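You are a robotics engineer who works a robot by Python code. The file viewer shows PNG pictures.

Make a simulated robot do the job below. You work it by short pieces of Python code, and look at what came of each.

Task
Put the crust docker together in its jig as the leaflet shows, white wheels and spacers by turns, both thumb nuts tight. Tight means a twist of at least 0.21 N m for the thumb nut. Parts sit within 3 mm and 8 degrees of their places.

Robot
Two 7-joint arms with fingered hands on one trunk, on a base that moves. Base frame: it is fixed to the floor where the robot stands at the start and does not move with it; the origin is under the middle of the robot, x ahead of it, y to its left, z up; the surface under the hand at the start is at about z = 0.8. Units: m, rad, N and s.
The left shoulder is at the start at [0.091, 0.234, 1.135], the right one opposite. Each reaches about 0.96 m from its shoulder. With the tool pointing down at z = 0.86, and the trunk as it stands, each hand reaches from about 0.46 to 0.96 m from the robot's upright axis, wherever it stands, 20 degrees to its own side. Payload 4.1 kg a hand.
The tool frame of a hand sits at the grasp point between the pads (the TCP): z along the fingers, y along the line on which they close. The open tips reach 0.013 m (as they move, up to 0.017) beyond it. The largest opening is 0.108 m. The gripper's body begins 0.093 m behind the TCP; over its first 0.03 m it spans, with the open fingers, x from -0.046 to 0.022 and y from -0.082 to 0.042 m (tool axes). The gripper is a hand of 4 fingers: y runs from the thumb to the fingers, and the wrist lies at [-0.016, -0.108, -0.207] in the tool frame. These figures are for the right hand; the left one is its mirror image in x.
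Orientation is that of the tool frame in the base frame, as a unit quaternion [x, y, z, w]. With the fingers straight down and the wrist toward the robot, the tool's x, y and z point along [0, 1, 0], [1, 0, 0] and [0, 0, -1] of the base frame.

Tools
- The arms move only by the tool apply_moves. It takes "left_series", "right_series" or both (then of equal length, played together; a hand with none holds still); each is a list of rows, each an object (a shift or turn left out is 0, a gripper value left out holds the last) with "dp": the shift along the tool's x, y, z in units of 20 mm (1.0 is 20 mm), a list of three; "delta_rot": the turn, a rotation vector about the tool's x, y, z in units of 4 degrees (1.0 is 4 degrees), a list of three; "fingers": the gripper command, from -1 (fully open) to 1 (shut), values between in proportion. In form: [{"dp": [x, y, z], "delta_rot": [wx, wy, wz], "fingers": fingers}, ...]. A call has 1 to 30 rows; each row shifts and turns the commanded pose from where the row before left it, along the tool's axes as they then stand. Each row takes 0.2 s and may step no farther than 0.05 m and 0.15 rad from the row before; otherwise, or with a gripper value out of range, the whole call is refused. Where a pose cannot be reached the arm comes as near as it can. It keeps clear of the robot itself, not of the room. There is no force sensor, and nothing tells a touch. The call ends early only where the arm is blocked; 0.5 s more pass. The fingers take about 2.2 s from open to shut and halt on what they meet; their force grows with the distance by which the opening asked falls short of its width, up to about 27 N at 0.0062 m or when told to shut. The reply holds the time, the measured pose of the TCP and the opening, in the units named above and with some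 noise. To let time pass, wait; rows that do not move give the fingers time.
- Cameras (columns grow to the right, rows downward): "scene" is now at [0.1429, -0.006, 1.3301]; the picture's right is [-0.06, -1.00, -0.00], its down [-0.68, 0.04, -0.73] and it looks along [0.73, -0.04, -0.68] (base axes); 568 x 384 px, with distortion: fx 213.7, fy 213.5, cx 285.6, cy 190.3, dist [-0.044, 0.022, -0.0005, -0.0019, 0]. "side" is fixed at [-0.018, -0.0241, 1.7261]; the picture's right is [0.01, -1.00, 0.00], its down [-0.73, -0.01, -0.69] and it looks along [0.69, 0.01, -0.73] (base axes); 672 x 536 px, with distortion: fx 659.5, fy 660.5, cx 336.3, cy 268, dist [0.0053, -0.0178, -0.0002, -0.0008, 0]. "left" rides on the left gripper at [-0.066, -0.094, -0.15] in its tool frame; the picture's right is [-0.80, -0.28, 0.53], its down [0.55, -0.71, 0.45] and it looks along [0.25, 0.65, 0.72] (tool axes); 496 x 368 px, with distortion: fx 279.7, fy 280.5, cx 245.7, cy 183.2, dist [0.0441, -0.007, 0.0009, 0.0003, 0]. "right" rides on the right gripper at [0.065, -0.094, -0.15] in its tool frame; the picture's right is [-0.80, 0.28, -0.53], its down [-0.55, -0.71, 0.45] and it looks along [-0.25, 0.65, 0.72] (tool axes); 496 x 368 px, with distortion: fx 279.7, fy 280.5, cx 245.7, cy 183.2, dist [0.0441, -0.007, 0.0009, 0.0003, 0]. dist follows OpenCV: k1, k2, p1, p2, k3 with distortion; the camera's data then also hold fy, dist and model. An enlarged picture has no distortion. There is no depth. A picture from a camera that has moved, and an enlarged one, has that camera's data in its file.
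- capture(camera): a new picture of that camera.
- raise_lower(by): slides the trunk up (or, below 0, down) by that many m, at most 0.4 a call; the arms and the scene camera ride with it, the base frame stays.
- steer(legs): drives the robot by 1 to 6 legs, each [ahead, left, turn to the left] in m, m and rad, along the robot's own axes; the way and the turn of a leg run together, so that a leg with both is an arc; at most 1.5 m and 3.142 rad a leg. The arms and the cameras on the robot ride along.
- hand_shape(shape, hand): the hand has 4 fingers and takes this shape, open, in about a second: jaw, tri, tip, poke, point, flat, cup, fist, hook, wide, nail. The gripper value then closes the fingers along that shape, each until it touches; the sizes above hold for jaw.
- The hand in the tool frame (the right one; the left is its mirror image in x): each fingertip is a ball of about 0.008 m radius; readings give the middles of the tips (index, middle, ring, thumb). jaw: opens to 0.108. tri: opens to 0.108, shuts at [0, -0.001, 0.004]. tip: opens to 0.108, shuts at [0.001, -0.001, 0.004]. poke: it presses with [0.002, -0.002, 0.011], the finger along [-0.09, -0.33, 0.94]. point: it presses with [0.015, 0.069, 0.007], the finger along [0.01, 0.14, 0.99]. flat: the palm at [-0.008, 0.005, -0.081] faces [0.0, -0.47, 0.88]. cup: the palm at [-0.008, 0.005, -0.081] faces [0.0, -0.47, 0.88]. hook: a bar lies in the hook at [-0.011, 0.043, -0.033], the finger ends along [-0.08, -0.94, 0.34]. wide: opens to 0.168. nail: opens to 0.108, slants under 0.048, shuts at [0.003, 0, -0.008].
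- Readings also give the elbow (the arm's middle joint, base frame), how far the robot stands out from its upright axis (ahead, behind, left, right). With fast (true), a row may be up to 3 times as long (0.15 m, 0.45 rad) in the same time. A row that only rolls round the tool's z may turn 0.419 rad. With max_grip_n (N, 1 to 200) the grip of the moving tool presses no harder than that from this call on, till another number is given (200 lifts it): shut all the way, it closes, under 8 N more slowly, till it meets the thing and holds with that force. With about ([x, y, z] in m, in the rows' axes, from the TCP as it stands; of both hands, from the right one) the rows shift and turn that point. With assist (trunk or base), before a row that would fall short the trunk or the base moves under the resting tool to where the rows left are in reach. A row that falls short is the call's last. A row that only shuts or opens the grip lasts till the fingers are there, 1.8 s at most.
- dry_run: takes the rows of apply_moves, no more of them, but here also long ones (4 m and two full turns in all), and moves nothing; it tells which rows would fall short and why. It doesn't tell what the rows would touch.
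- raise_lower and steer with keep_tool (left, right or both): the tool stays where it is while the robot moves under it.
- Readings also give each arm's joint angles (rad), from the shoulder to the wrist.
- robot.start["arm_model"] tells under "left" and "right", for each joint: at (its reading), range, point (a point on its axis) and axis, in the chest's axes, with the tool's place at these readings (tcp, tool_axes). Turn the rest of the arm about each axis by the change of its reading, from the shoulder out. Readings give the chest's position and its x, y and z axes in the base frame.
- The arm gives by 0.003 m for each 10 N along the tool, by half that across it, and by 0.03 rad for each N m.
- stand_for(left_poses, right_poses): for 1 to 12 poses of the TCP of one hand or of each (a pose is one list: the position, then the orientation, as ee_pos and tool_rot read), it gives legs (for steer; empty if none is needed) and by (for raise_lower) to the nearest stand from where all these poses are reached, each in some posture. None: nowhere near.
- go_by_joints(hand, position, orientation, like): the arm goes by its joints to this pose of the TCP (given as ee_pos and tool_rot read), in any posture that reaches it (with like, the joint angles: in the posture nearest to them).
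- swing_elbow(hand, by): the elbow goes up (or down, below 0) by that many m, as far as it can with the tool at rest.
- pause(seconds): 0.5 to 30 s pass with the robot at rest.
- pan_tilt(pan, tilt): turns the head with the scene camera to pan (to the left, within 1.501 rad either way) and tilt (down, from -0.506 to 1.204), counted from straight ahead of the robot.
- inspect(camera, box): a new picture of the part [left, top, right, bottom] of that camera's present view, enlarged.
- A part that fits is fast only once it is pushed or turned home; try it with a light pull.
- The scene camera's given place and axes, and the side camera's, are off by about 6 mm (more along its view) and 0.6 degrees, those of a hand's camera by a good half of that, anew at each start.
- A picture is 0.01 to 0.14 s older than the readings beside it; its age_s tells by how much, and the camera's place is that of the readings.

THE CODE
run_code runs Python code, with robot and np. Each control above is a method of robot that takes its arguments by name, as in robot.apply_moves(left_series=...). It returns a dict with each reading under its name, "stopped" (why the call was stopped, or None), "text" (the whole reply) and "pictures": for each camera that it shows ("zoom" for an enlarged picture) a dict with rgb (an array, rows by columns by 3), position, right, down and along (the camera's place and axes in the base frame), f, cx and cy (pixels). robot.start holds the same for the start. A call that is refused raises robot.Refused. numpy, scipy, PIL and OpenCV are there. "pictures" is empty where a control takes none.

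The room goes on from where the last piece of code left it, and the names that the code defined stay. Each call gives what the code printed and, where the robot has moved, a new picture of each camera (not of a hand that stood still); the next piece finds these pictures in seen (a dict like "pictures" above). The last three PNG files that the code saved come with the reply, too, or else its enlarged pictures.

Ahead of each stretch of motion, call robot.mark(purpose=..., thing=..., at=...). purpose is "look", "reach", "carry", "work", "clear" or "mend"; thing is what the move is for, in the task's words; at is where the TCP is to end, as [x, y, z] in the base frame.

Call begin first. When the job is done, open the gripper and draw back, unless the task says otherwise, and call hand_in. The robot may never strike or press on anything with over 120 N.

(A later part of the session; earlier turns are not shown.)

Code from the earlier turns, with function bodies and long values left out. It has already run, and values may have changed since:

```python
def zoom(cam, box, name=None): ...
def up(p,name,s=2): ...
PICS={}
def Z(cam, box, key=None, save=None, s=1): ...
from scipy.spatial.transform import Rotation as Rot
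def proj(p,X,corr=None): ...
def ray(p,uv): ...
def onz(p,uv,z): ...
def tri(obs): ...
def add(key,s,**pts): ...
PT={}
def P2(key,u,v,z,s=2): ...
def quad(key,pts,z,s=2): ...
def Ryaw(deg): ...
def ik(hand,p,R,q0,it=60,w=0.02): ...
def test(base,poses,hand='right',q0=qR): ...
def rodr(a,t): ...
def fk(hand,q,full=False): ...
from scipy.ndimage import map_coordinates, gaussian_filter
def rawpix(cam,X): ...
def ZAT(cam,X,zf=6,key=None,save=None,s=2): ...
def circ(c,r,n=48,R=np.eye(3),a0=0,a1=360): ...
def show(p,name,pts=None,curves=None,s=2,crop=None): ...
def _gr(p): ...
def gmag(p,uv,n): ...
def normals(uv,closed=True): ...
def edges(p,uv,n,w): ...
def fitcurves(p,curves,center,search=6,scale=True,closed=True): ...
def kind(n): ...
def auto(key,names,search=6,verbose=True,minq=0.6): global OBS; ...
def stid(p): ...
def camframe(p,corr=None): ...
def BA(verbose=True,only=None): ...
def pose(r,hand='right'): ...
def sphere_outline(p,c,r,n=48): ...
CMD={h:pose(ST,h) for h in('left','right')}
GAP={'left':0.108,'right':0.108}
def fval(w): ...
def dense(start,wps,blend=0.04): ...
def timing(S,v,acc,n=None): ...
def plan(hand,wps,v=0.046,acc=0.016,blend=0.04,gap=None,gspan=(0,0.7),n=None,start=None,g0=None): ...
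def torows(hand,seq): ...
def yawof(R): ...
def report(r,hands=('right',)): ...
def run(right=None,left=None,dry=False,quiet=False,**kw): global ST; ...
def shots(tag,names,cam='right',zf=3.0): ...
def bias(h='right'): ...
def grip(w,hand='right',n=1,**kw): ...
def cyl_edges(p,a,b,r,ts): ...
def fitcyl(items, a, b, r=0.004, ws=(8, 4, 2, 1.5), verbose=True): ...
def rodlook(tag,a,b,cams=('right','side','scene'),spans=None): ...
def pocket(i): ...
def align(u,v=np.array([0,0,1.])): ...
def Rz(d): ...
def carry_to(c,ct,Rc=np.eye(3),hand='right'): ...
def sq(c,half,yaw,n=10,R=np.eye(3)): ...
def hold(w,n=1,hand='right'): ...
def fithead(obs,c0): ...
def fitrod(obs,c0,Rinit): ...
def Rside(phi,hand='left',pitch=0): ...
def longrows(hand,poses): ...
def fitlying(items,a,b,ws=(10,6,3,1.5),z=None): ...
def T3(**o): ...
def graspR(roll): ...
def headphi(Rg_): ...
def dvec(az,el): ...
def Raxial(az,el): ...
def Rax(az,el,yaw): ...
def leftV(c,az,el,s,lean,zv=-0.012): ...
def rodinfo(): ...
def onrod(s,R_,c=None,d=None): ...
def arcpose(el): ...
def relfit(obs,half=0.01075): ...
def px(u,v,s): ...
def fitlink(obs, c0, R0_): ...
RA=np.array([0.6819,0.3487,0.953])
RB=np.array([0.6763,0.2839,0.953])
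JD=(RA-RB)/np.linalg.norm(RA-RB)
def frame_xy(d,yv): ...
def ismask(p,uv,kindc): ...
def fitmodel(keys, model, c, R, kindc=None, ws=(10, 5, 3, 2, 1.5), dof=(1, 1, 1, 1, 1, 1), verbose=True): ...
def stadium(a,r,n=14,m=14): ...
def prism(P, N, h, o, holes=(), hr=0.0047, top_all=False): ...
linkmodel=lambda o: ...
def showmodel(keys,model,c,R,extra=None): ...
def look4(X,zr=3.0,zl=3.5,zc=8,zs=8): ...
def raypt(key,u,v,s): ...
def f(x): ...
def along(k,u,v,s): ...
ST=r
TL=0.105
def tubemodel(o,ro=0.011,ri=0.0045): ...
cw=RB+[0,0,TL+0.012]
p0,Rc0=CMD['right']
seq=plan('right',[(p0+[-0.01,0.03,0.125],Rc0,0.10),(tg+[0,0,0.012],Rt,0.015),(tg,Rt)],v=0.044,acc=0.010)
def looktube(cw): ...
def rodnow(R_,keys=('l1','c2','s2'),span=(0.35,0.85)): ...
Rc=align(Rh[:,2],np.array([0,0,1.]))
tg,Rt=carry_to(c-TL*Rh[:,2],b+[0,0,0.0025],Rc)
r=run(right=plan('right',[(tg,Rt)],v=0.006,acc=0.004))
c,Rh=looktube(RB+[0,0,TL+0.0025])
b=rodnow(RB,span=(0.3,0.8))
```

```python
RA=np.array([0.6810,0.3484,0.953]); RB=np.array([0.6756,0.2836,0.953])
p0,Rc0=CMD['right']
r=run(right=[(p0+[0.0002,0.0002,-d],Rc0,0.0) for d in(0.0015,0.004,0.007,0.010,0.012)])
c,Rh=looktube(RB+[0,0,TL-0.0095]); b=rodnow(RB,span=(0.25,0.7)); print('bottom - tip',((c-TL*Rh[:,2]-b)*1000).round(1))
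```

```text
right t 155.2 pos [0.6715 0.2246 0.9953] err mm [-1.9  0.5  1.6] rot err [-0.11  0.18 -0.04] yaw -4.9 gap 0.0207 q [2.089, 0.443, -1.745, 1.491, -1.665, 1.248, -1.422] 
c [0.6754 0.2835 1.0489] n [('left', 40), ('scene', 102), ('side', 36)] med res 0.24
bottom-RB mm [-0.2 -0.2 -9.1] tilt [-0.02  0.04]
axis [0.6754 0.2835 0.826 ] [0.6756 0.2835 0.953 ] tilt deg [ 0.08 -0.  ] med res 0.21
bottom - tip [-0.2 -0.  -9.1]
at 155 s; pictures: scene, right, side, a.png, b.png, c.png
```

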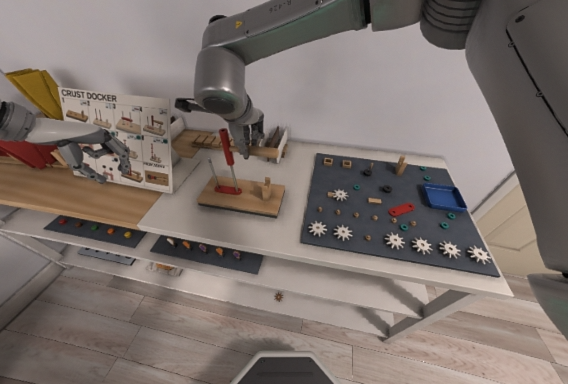

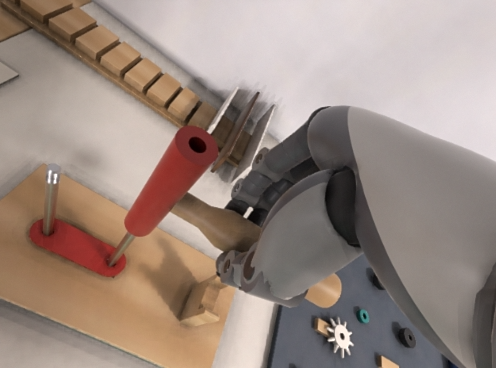

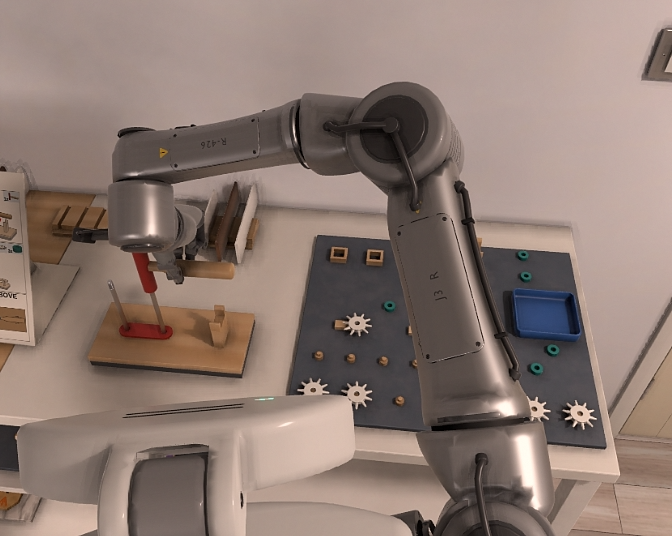

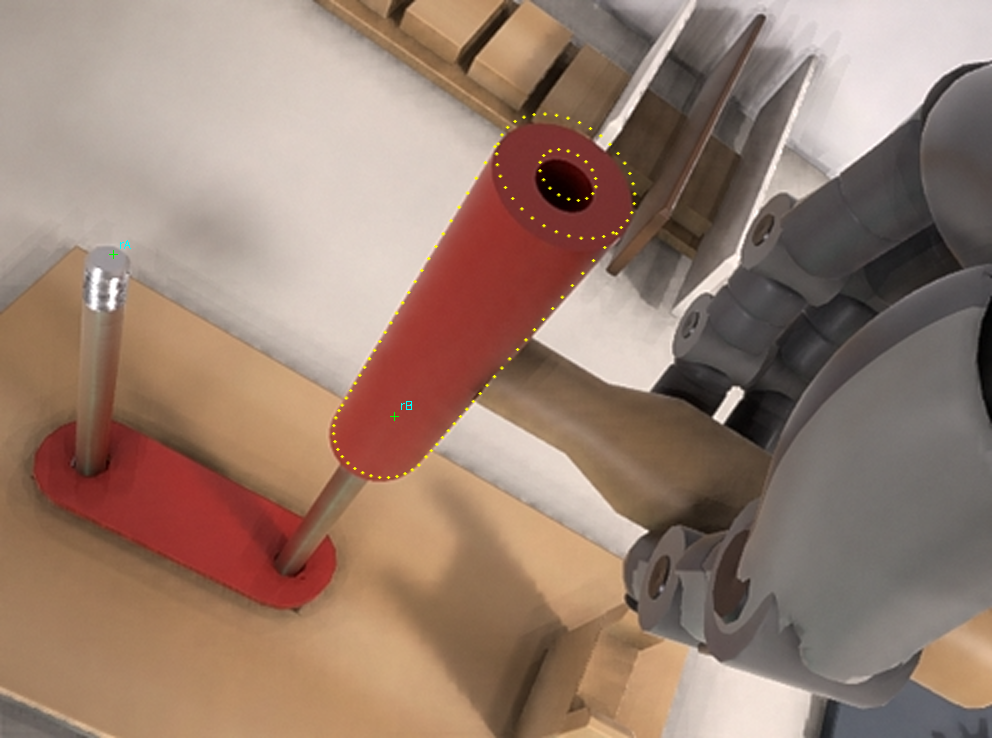

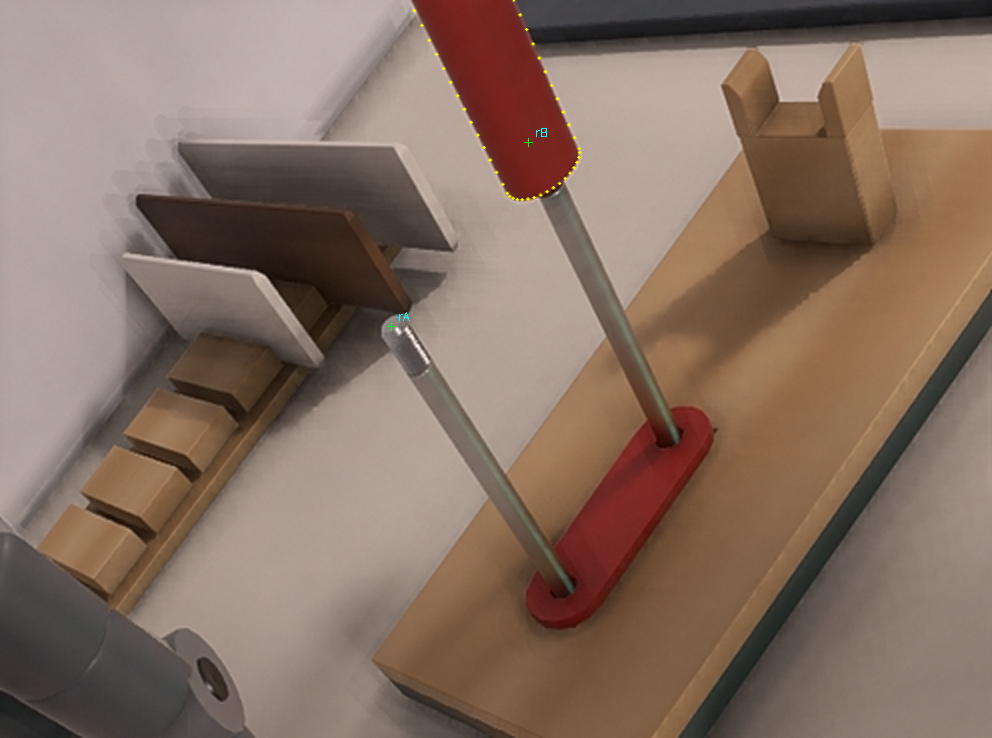

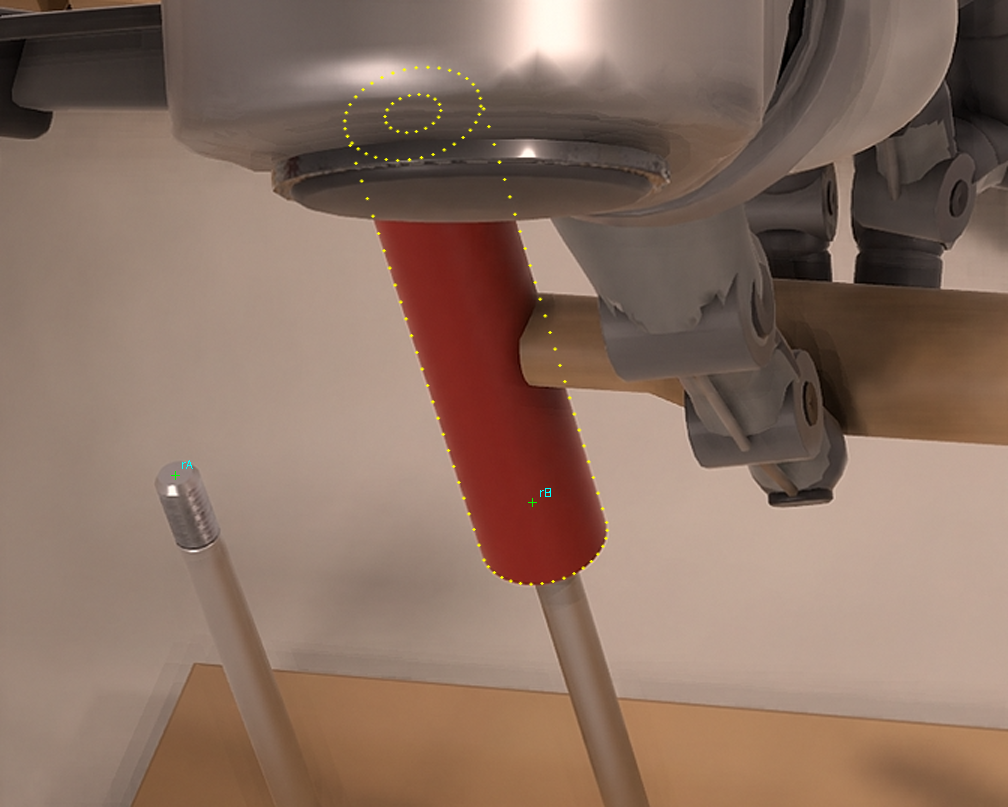

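```python
p0,Rc0=CMD['right']
r=run(right=plan('right',[(p0+[0,0,-0.088],Rc0)],v=0.014,acc=0.004))
c,Rh=looktube(RB+[0,0,TL-0.097])
F0=RB*[1,1,0]-JD*0.1+[0,0,0.9]
ZAT('left',[F0],4.5,'l2'); ZAT('side',[F0],7,'s3'); ZAT('scene',[F0],9,'c3')
ga=c-Rh[:,2]*TL/2
for k,nm,sc in(('l2','a.png',2),('s3','b.png',1.5),('c3','c.png',2)):
    p=PICS[k]; show(p,nm,None,cyl_edges(p,ga-JD*0.045,ga-JD*0.137,0.0129,np.linspace(0,1,20)),s=sc)
```

```text
right t 157.9 pos [0.6716 0.2254 0.9064] err mm [-1.8  1.3  0.7] rot err [-0.11  0.18 -0.04] yaw -4.9 gap 0.0207 q [1.991, 0.36, -1.824, 1.504, -1.784, 1.173, -1.285] 
c [0.6747 0.2824 0.9612] n [('left', 120), ('scene', 89), ('side', 36)] med res 0.22
bottom-RB mm [ -0.   -0.7 -96.8] tilt [-0.5  -0.25]
at 158 s; pictures: scene, right, side, a.png, b.png, c.png
```

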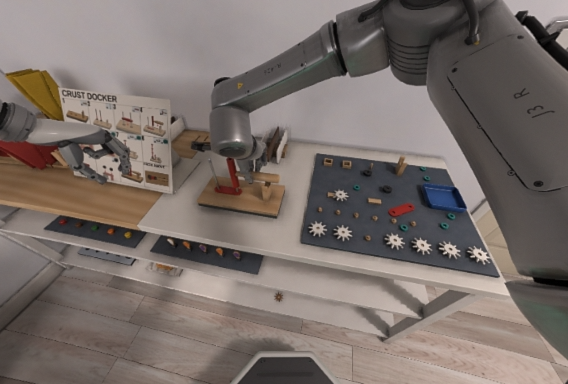

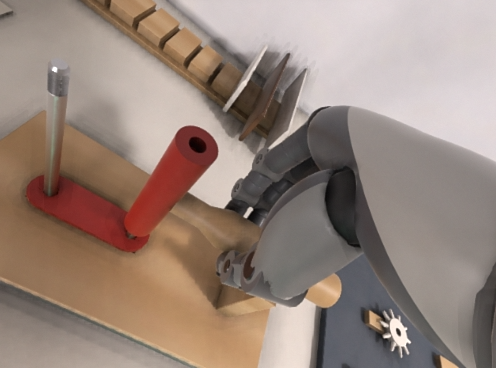

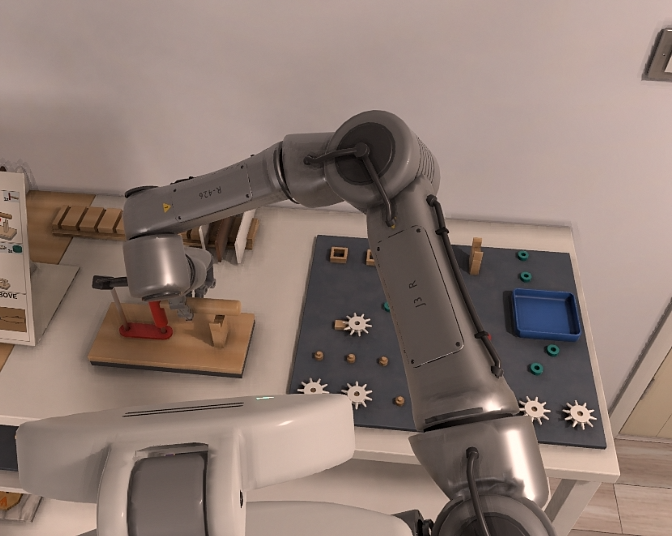

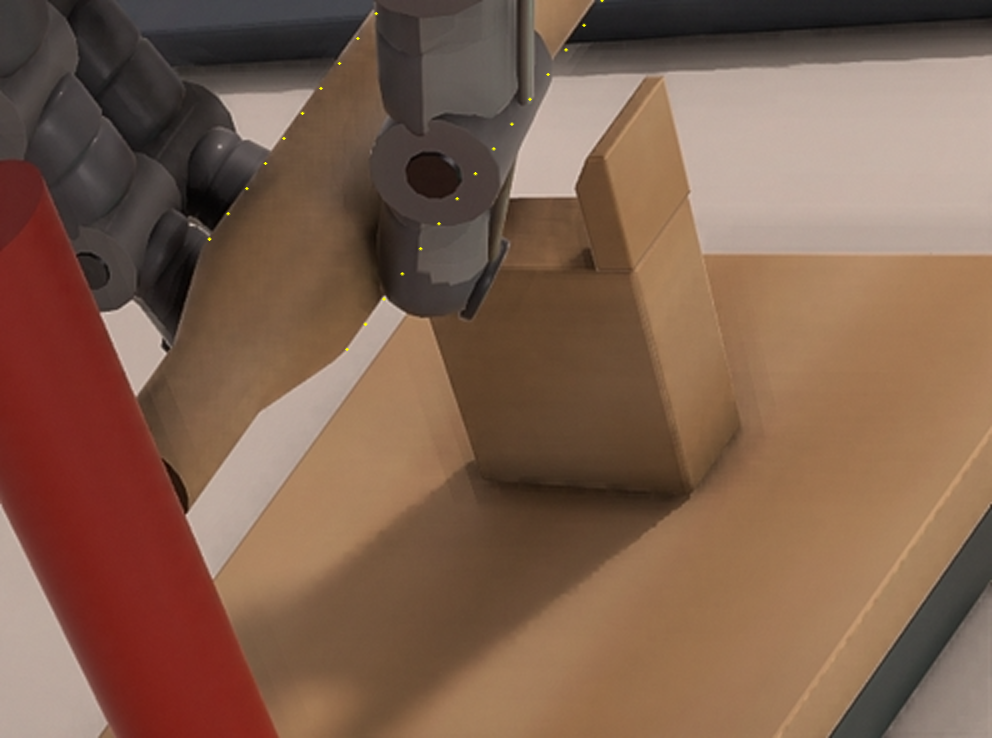

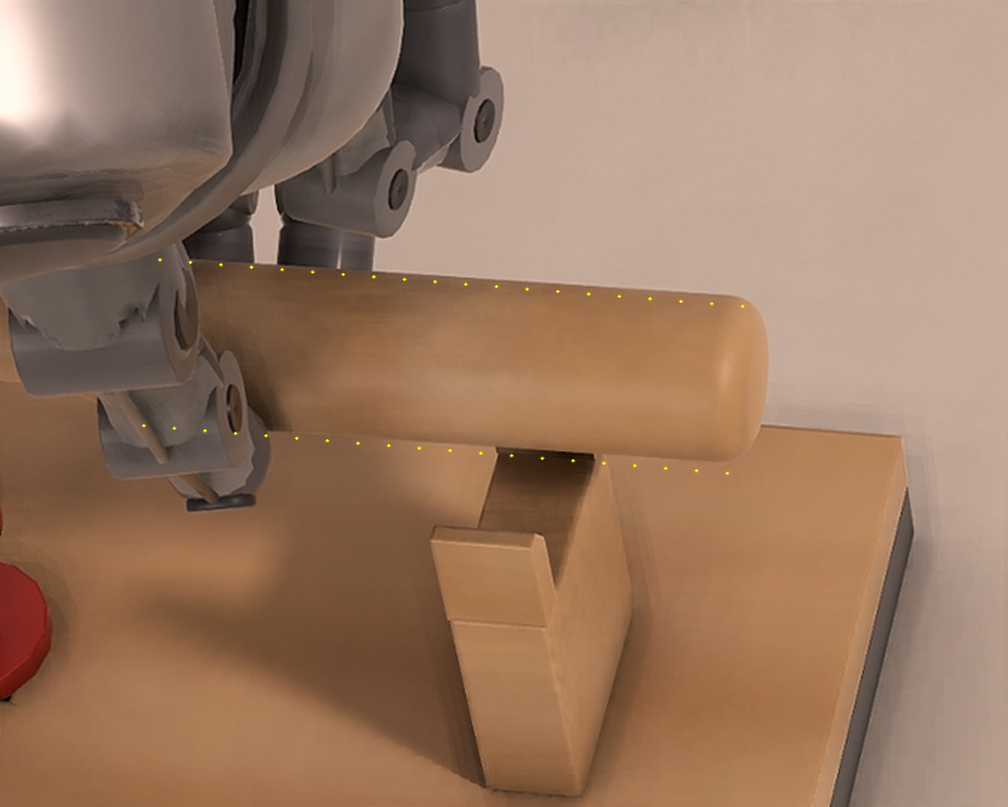

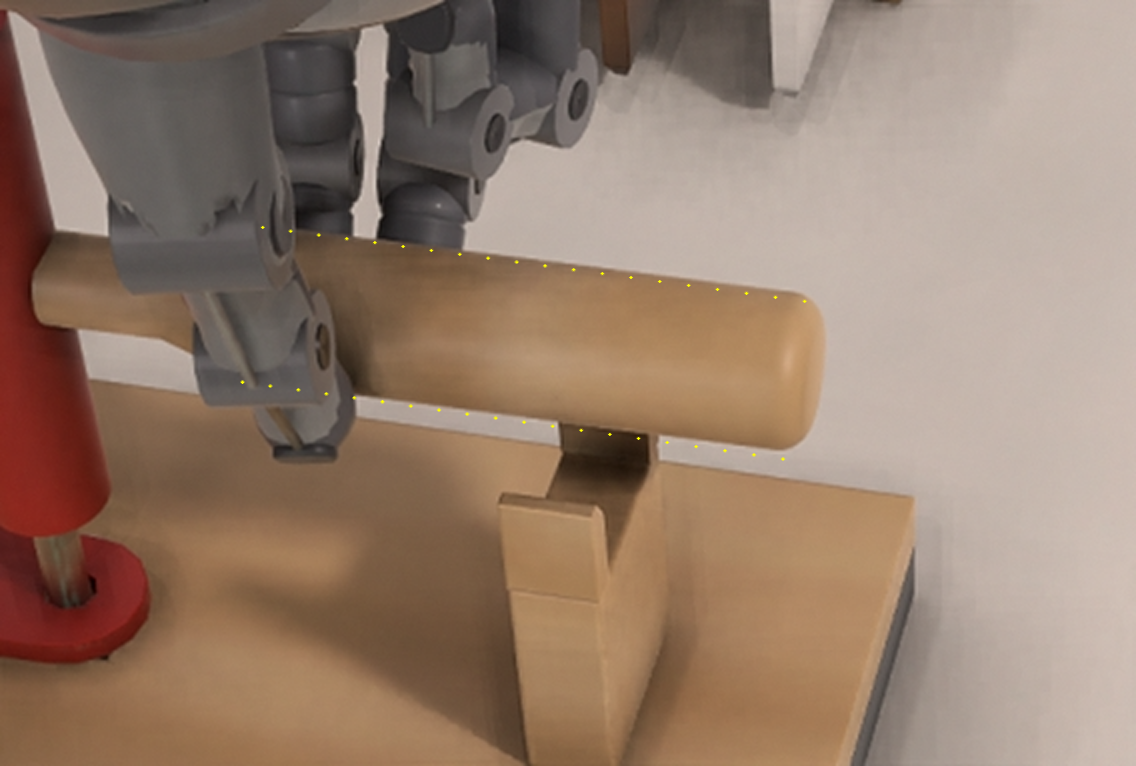

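```python
p0,Rc0=CMD['right']
r=run(right=plan('right',[(p0+[0,0,-0.0243],Rc0)],v=0.007,acc=0.003))
ZAT('scene',[RB-JD*0.05+[0,0,-0.07]],6,'c3'); show(PICS['c3'],'a.png')
robot.mark(purpose='clear',thing='handle',at=[float(a) for a in CMD['right'][0]])
r=grip(0.044)
ZAT('scene',[RB-JD*0.04+[0,0,-0.065]],6,'c3'); show(PICS['c3'],'b.png')
ZAT('left',[RB+[0,0,-0.06]],2.2,'l1'); show(PICS['l1'],'c.png')
```

```text
right t 159.8 pos [0.6703 0.2254 0.8828] err mm [-3.1  1.3  1.4] rot err [-0.1   0.18 -0.2 ] yaw -5.1 gap 0.02 q [1.96, 0.333, -1.841, 1.496, -1.817, 1.159, -1.253] 
right t 161.4 pos [0.6708 0.2253 0.8829] err mm [-2.6  1.2  1.5] rot err [-0.11  0.18 -0.04] yaw -4.9 gap 0.0449 q [1.96, 0.333, -1.841, 1.496, -1.819, 1.157, -1.253] 
[[0.0104, 0.0293, 0.0043], [-0.0105, 0.0291, 0.0044], [-0.0272, -0.0065, -0.0598], [-0.0021, -0.0298, 0.0029]]
at 161 s; pictures: scene, right, side, a.png, b.png, c.png
```

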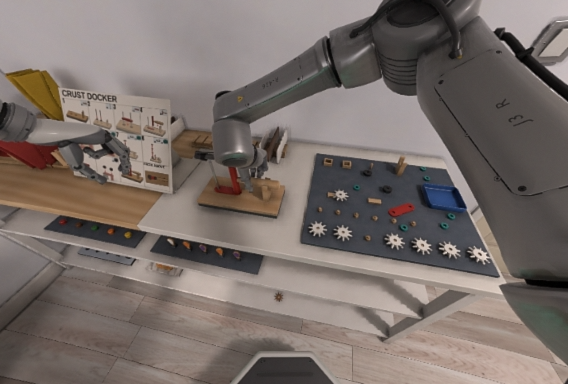

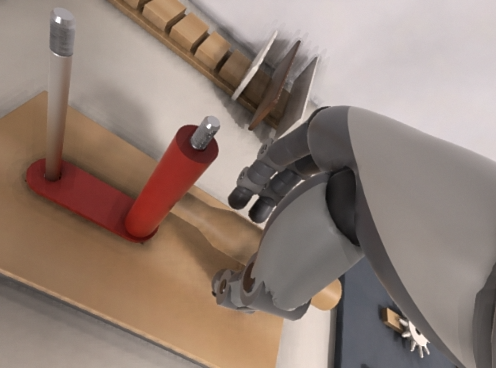

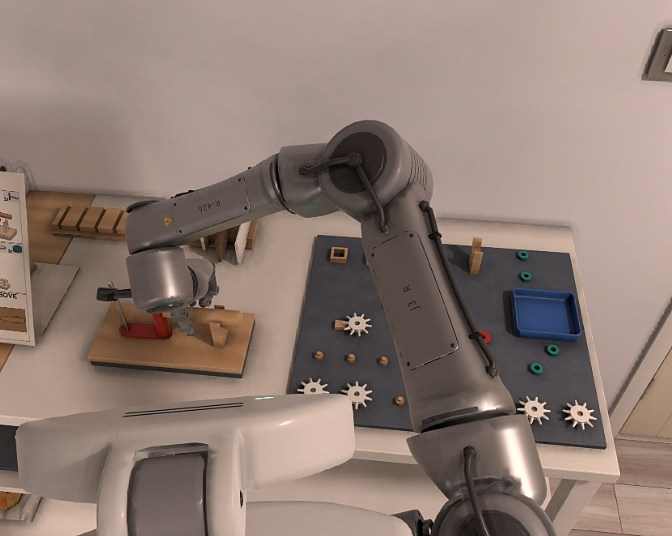

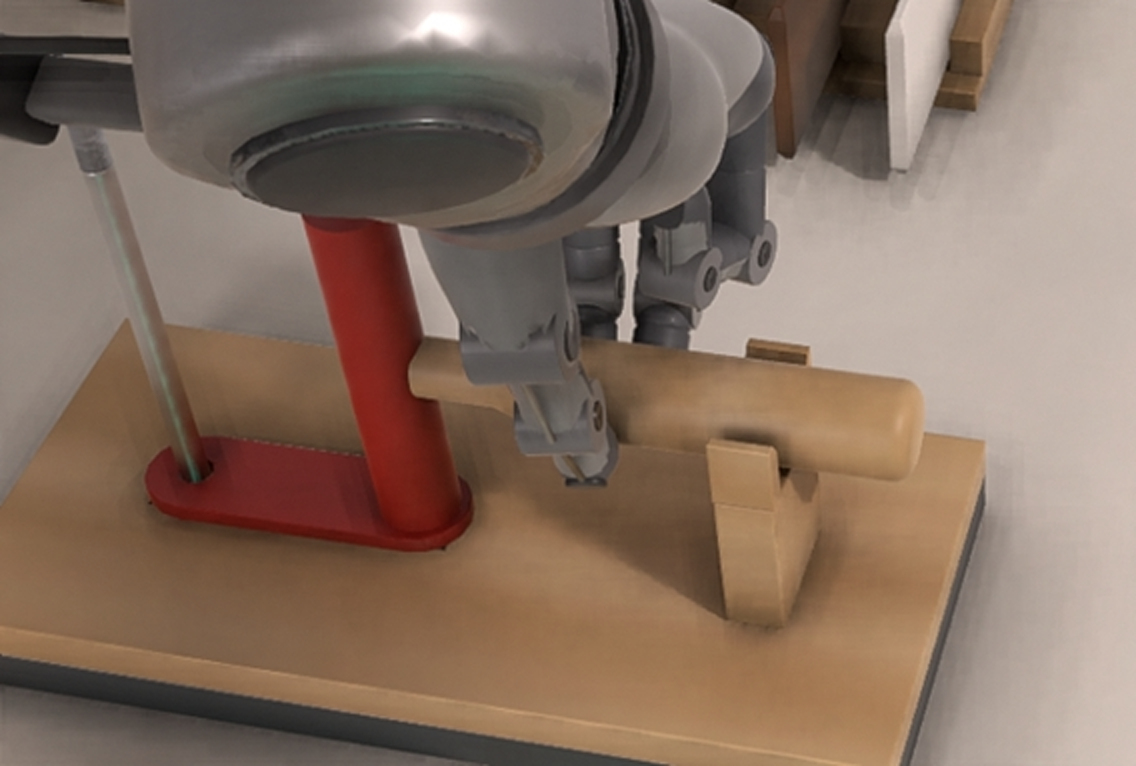

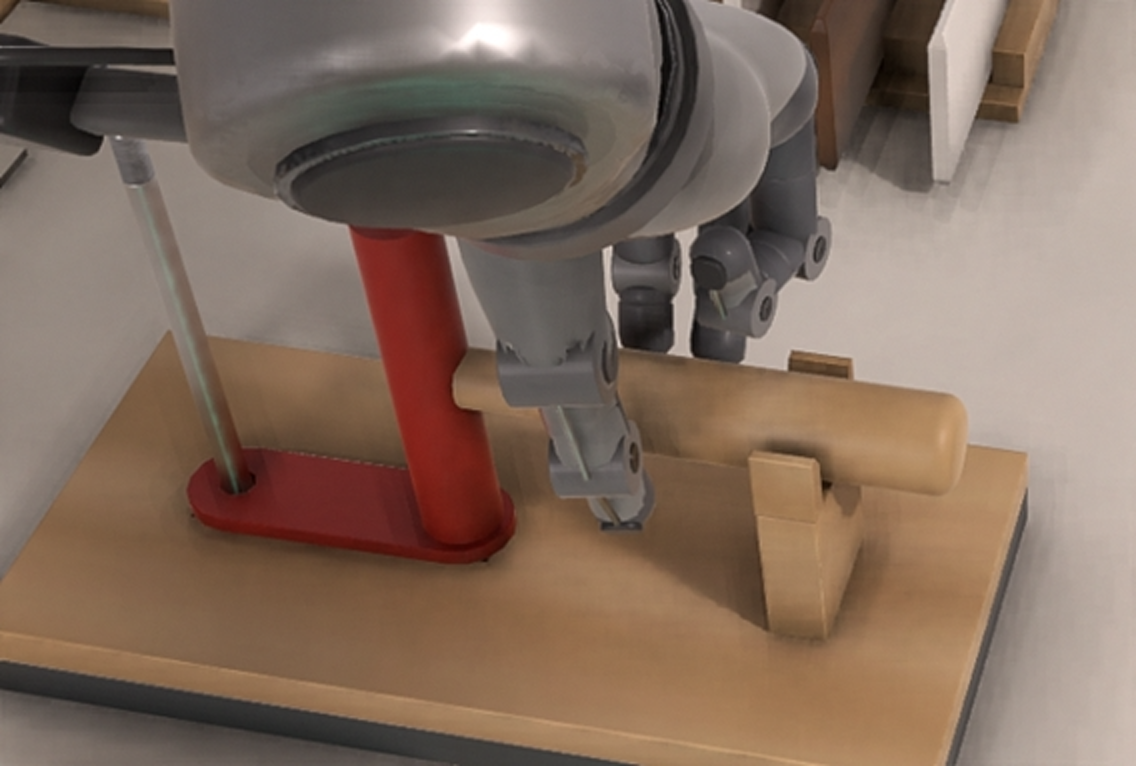

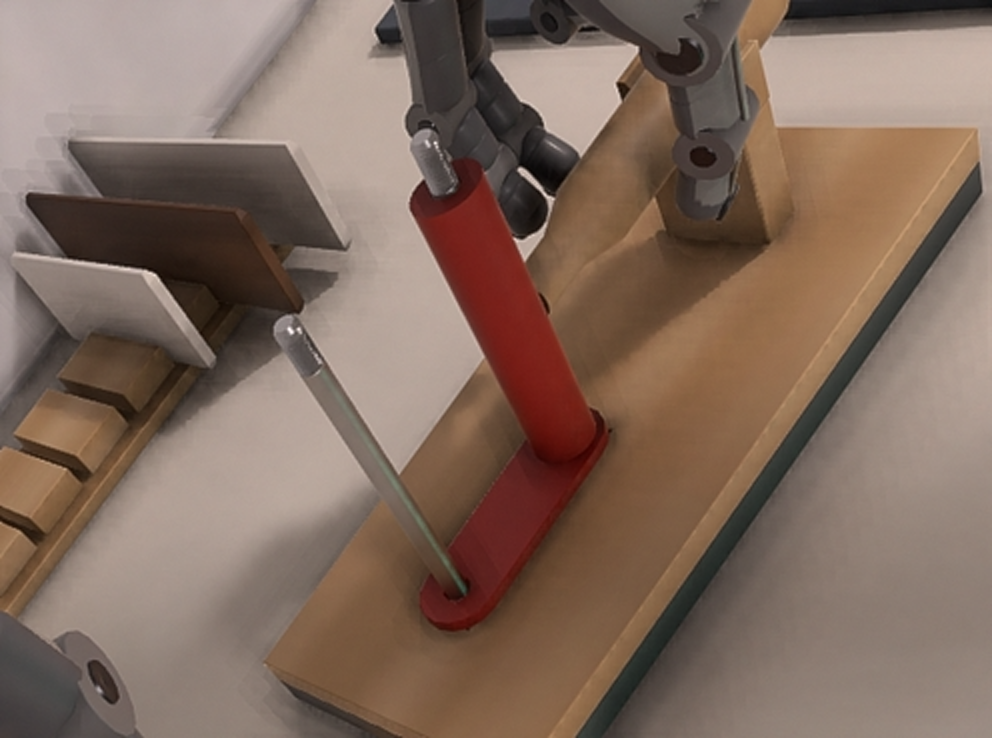

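```python
p=Z('scene',[112,130,172,192],'lf'); show(p,'a.png',s=2)
p=ZAT('scene',[(PT['W1']+PT['W2'])/2],9,'w12'); show(p,'b.png',{k:PT[k] for k in('W1','W2')})
p=ZAT('side',[PT['W7']],14,'w7s'); show(p,'c.png',s=1.5)
```

```text
at 161 s; pictures: a.png, b.png, c.png
```

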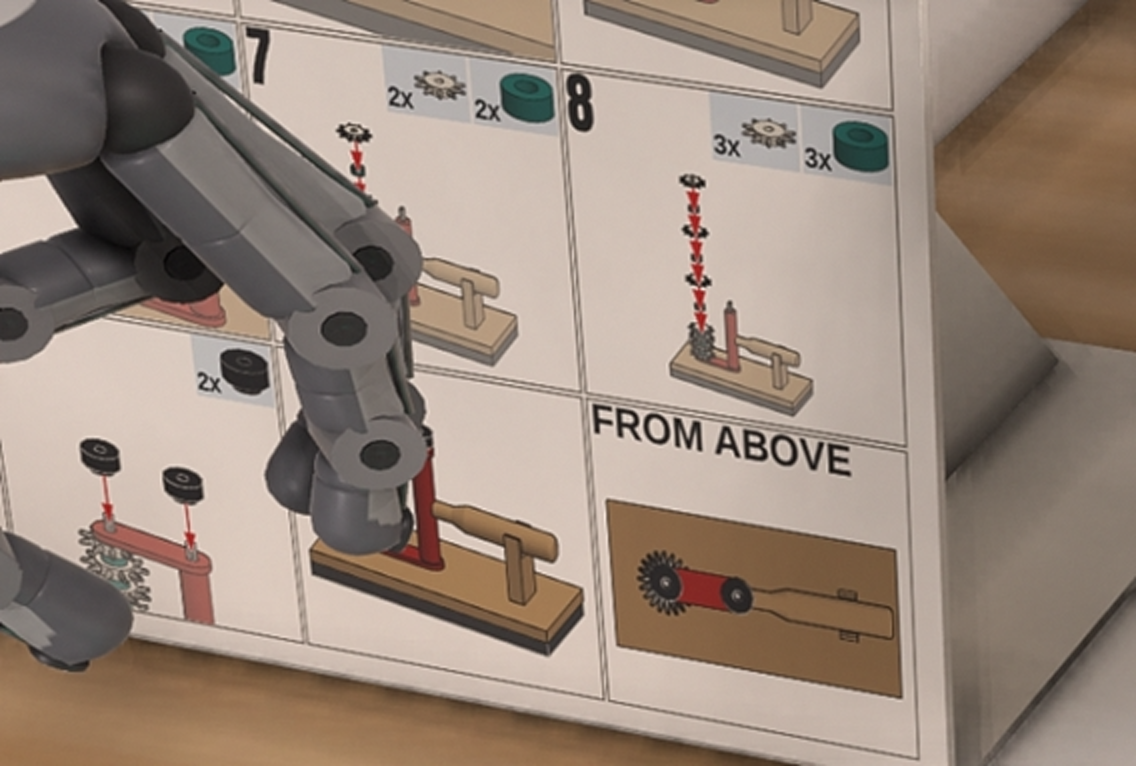

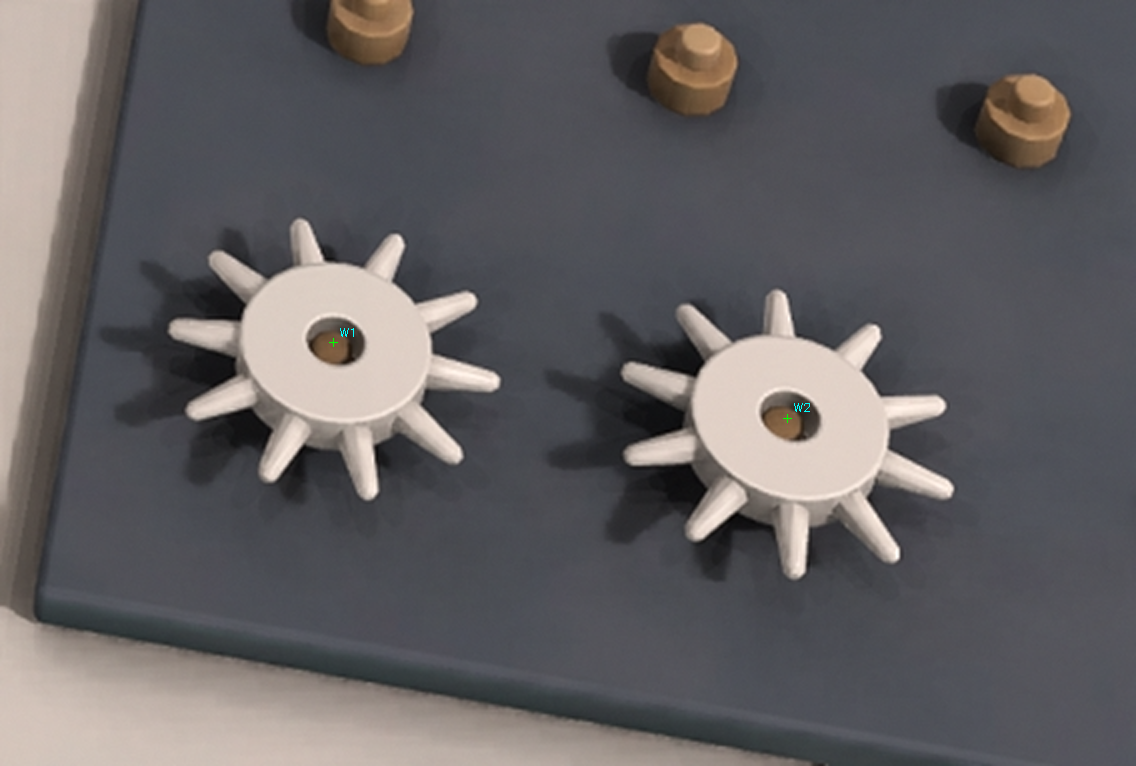

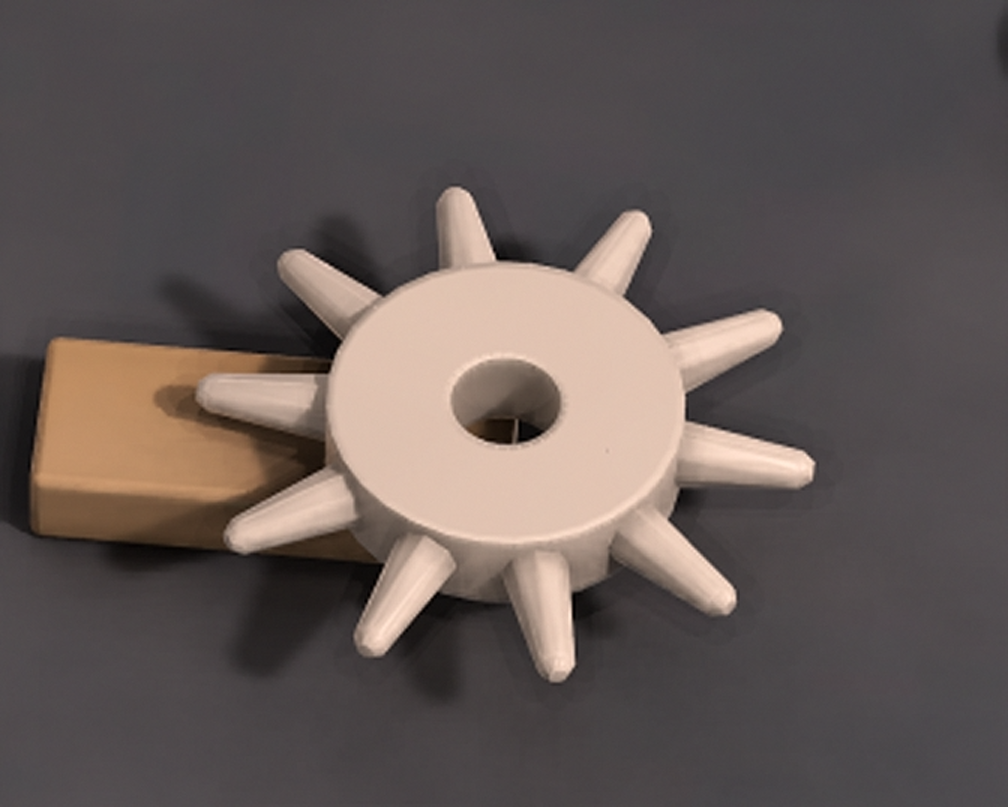

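```python
def phase(key,c,R=np.eye(3),rs=(0.019,0.021,0.023)):
    p=PICS[key]; a=np.radians(np.arange(0,360,1.)); im=p['rgb'].astype(float).min(2); z=0
    for r_ in rs:
        uv=proj(p,c+np.c_[r_*np.cos(a),r_*np.sin(a),0*a-0.004]@R.T); v=map_coordinates(im,[uv[:,1],uv[:,0]],order=1); z+=(v*np.exp(10j*a)).sum()
    return np.degrees(np.angle(z))/10
def wheelmodel(o):
    th=np.linspace(0,2*np.pi,40,endpoint=False); U=np.c_[np.cos(th),np.sin(th),0*th]; Tg=np.cross([0,0,1.],U)
    P=[U*0.0149,U[::2]*0.0046]; Tn=[Tg,Tg[::2]]; N=[U,-U[::2]]
    for k in range(10):
        u=dvec(36*k,0)
        for r_ in(0.0185,0.0205,0.0225,0.0243):
            X=u*r_+[0,0,-0.004]; n=np.cross(u,o-X); n/=np.linalg.norm(n); w=np.interp(r_,[0.015,0.025],[0.0029,0.0015])
            for sg in(1,-1): P.append([X+sg*w*n]); Tn.append([u-sg*0.14*n]); N.append([sg*n])
    return np.vstack(P),np.vstack(Tn),np.vstack(N)
WP={}
for k in['W1','W2','W3','W4','W5','W6','W7']:
    ZAT('scene',[PT[k]],12,'c_'+k); ph=phase('c_'+k,PT[k])
    c,R_=fitmodel(['c_'+k],wheelmodel,PT[k],Rz(ph),None,ws=(5,3,2,1.5),dof=(1,1,0,0,0,1),verbose=False)
    WP[k]=(c,np.degrees(np.arctan2(R_[1,0],R_[0,0]))); print(k,c,((c-PT[k])*1000).round(1),round(ph,1),round(WP[k][1],1),'gap yaws',round(WP[k][1]+18,1),round(WP[k][1]-18,1))
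for k,nm in(('W1','a'),('W6','b'),('W7','c')):
    p=PICS['c_'+k]; c,ph=WP[k]; show(p,nm+'.png',None,[c+wheelmodel(Rz(ph).T@(camframe(p)[0]-c))[0]@Rz(ph).T])
```

```text
W1 [0.5666 0.0224 0.8256] [ 0.3 -0.4  0. ] 13.3 13.1 gap yaws 31.1 -4.9
W2 [ 0.5606 -0.0474  0.8256] [ 0.2 -0.5  0. ] -0.7 -0.8 gap yaws 17.2 -18.8
W3 [ 0.5495 -0.1862  0.8256] [ 0.4 -0.6  0. ] 7.3 7.1 gap yaws 25.1 -10.9
W4 [ 0.5423 -0.2559  0.8256] [ 0.4 -0.6  0. ] -6.6 -7.0 gap yaws 11.0 -25.0
W5 [ 0.538  -0.3263  0.8256] [ 0.4 -0.7  0. ] 15.1 15.0 gap yaws 33.0 -3.0
W6 [ 0.5311 -0.3965  0.8256] [ 0.6 -0.9  0. ] 1.3 1.0 gap yaws 19.0 -17.0
W7 [ 0.7052 -0.0488  0.8256] [ 0.4 -0.5  0. ] 9.7 9.6 gap yaws 27.6 -8.4
at 161 s; pictures: a.png, b.png, c.png
```

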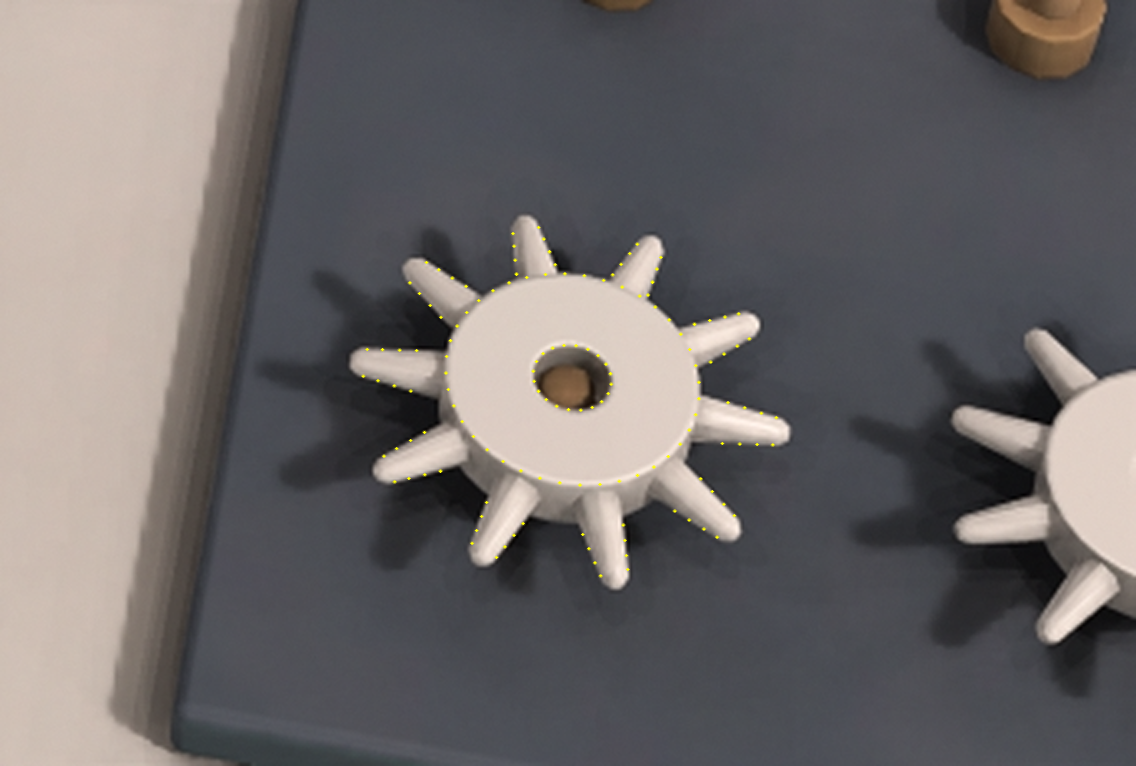

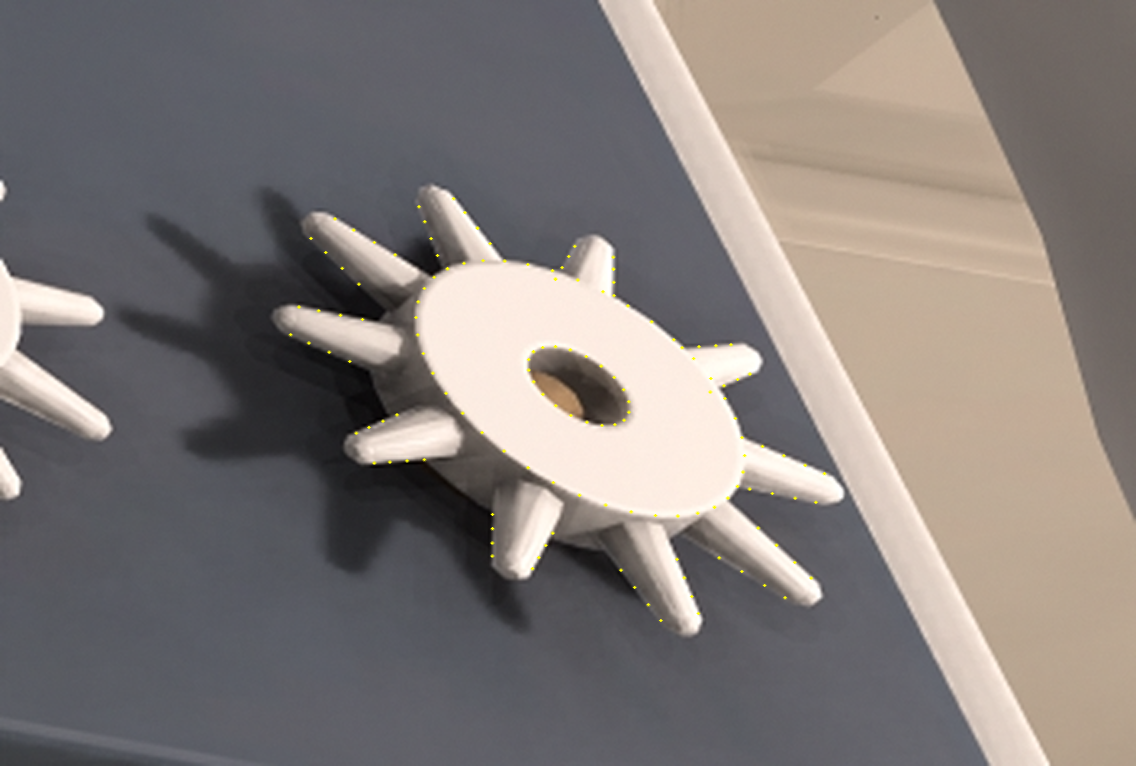

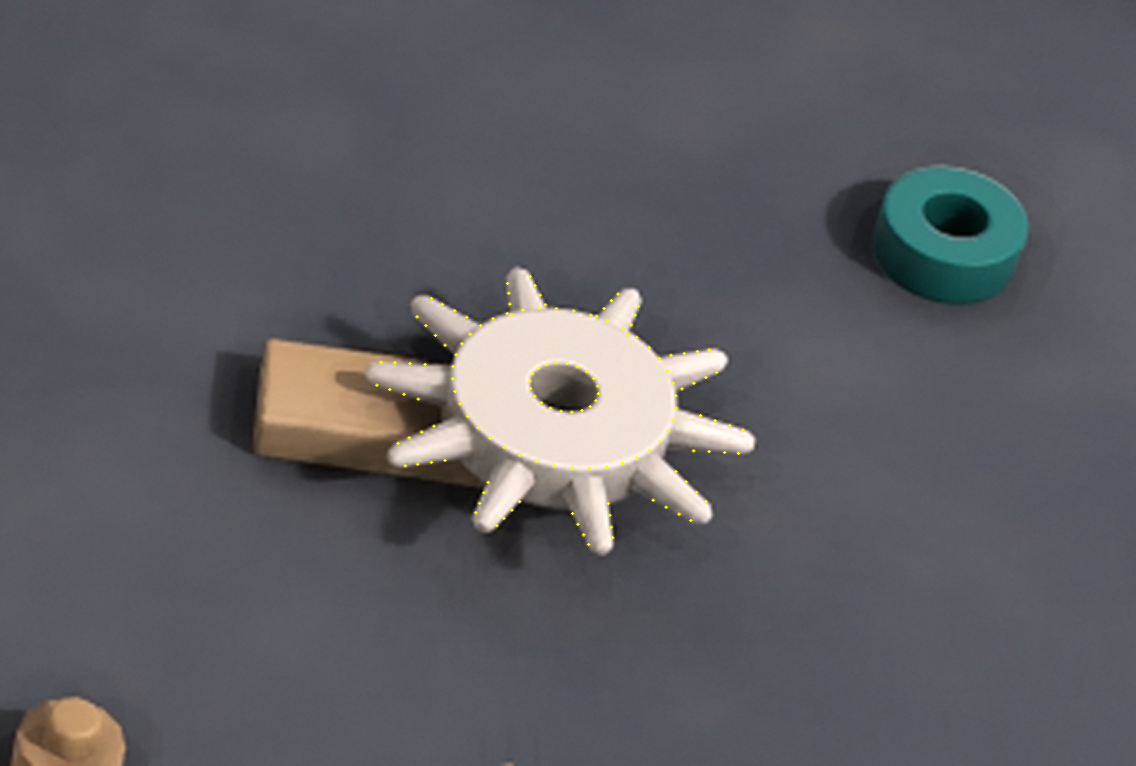

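```python
def gapyaw(k,near): ph=WP[k][1]+18; return ph+36*np.round((near-ph)/36)
k='W1'; Wc=(WP[k][0]+PT[k])/2; WY=gapyaw(k,-5); print(Wc,WY)
robot.mark(purpose='reach',thing='wheel 1',at=[float(Wc[0]),float(Wc[1]),0.823])
p0,Rc0=CMD['right']; bb=np.array([-0.0025,0.001,0.0016])
pre=Wc*[1,1,0]+[0,0,0.865]-bb
seq=plan('right',[(p0+[0,0,0.065],Rc0,0.03),(pre+[0,0,0.07],WY,0.06),(pre,WY)],gap=0.07,gspan=(0,0.5))
r=run(right=seq)
r=robot.hand_shape(shape='tip',hand='right'); ST=r; GAP['right']=0.108; print(r['right_fingertips']); report(r)
ZAT('right',[Wc],3,'r1'); c,R_=fitmodel(['r1'],wheelmodel,Wc,Rz(WP[k][1]),None,ws=(8,5,3,2,1.5),dof=(1,1,0,0,0,1)); print((c-Wc)*1000,np.degrees(np.arctan2(R_[1,0],R_[0,0])))
showmodel(['r1'],wheelmodel,c,R_)
ZAT('left',[RB+[0,0,-0.06]],2.2,'l1'); show(PICS['l1'],'b.png')
ZAT('side',[RB+[0,-0.03,-0.06]],5,'s2'); show(PICS['s2'],'c.png',s=1.5)
```

```text
[0.5664 0.0226 0.8256] -4.866278535461944
right t 163.9 pos [0.5659 0.0208 0.8655] err mm [-3.  -0.8  2.1] rot err [ 0.08 -0.08 -0.08] yaw -4.9 gap 0.0684 q [1.962, 0.719, -1.948, 2.239, -2.1, 1.243, -0.869] 
[[0.0, 0.061, 0.0026], [-0.0098, -0.0046, -0.0463], [-0.0274, -0.0076, -0.0601], [-0.0065, -0.0608, 0.0016]]
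right t 164.8 pos [0.566  0.0211 0.8659] err mm [-2.9 -0.5  2.5] rot err [-0.08 -0.08 -0.08] yaw -4.9 gap 0.1 q [1.962, 0.719, -1.948, 2.239, -2.098, 1.243, -0.869] 
c [0.5658 0.0227 0.8256] n [('right', 140)] med res 0.23
[-0.5756  0.0644  0.    ] 13.074125998773082
at 165 s; pictures: scene, right, side, a.png, b.png, c.png
```

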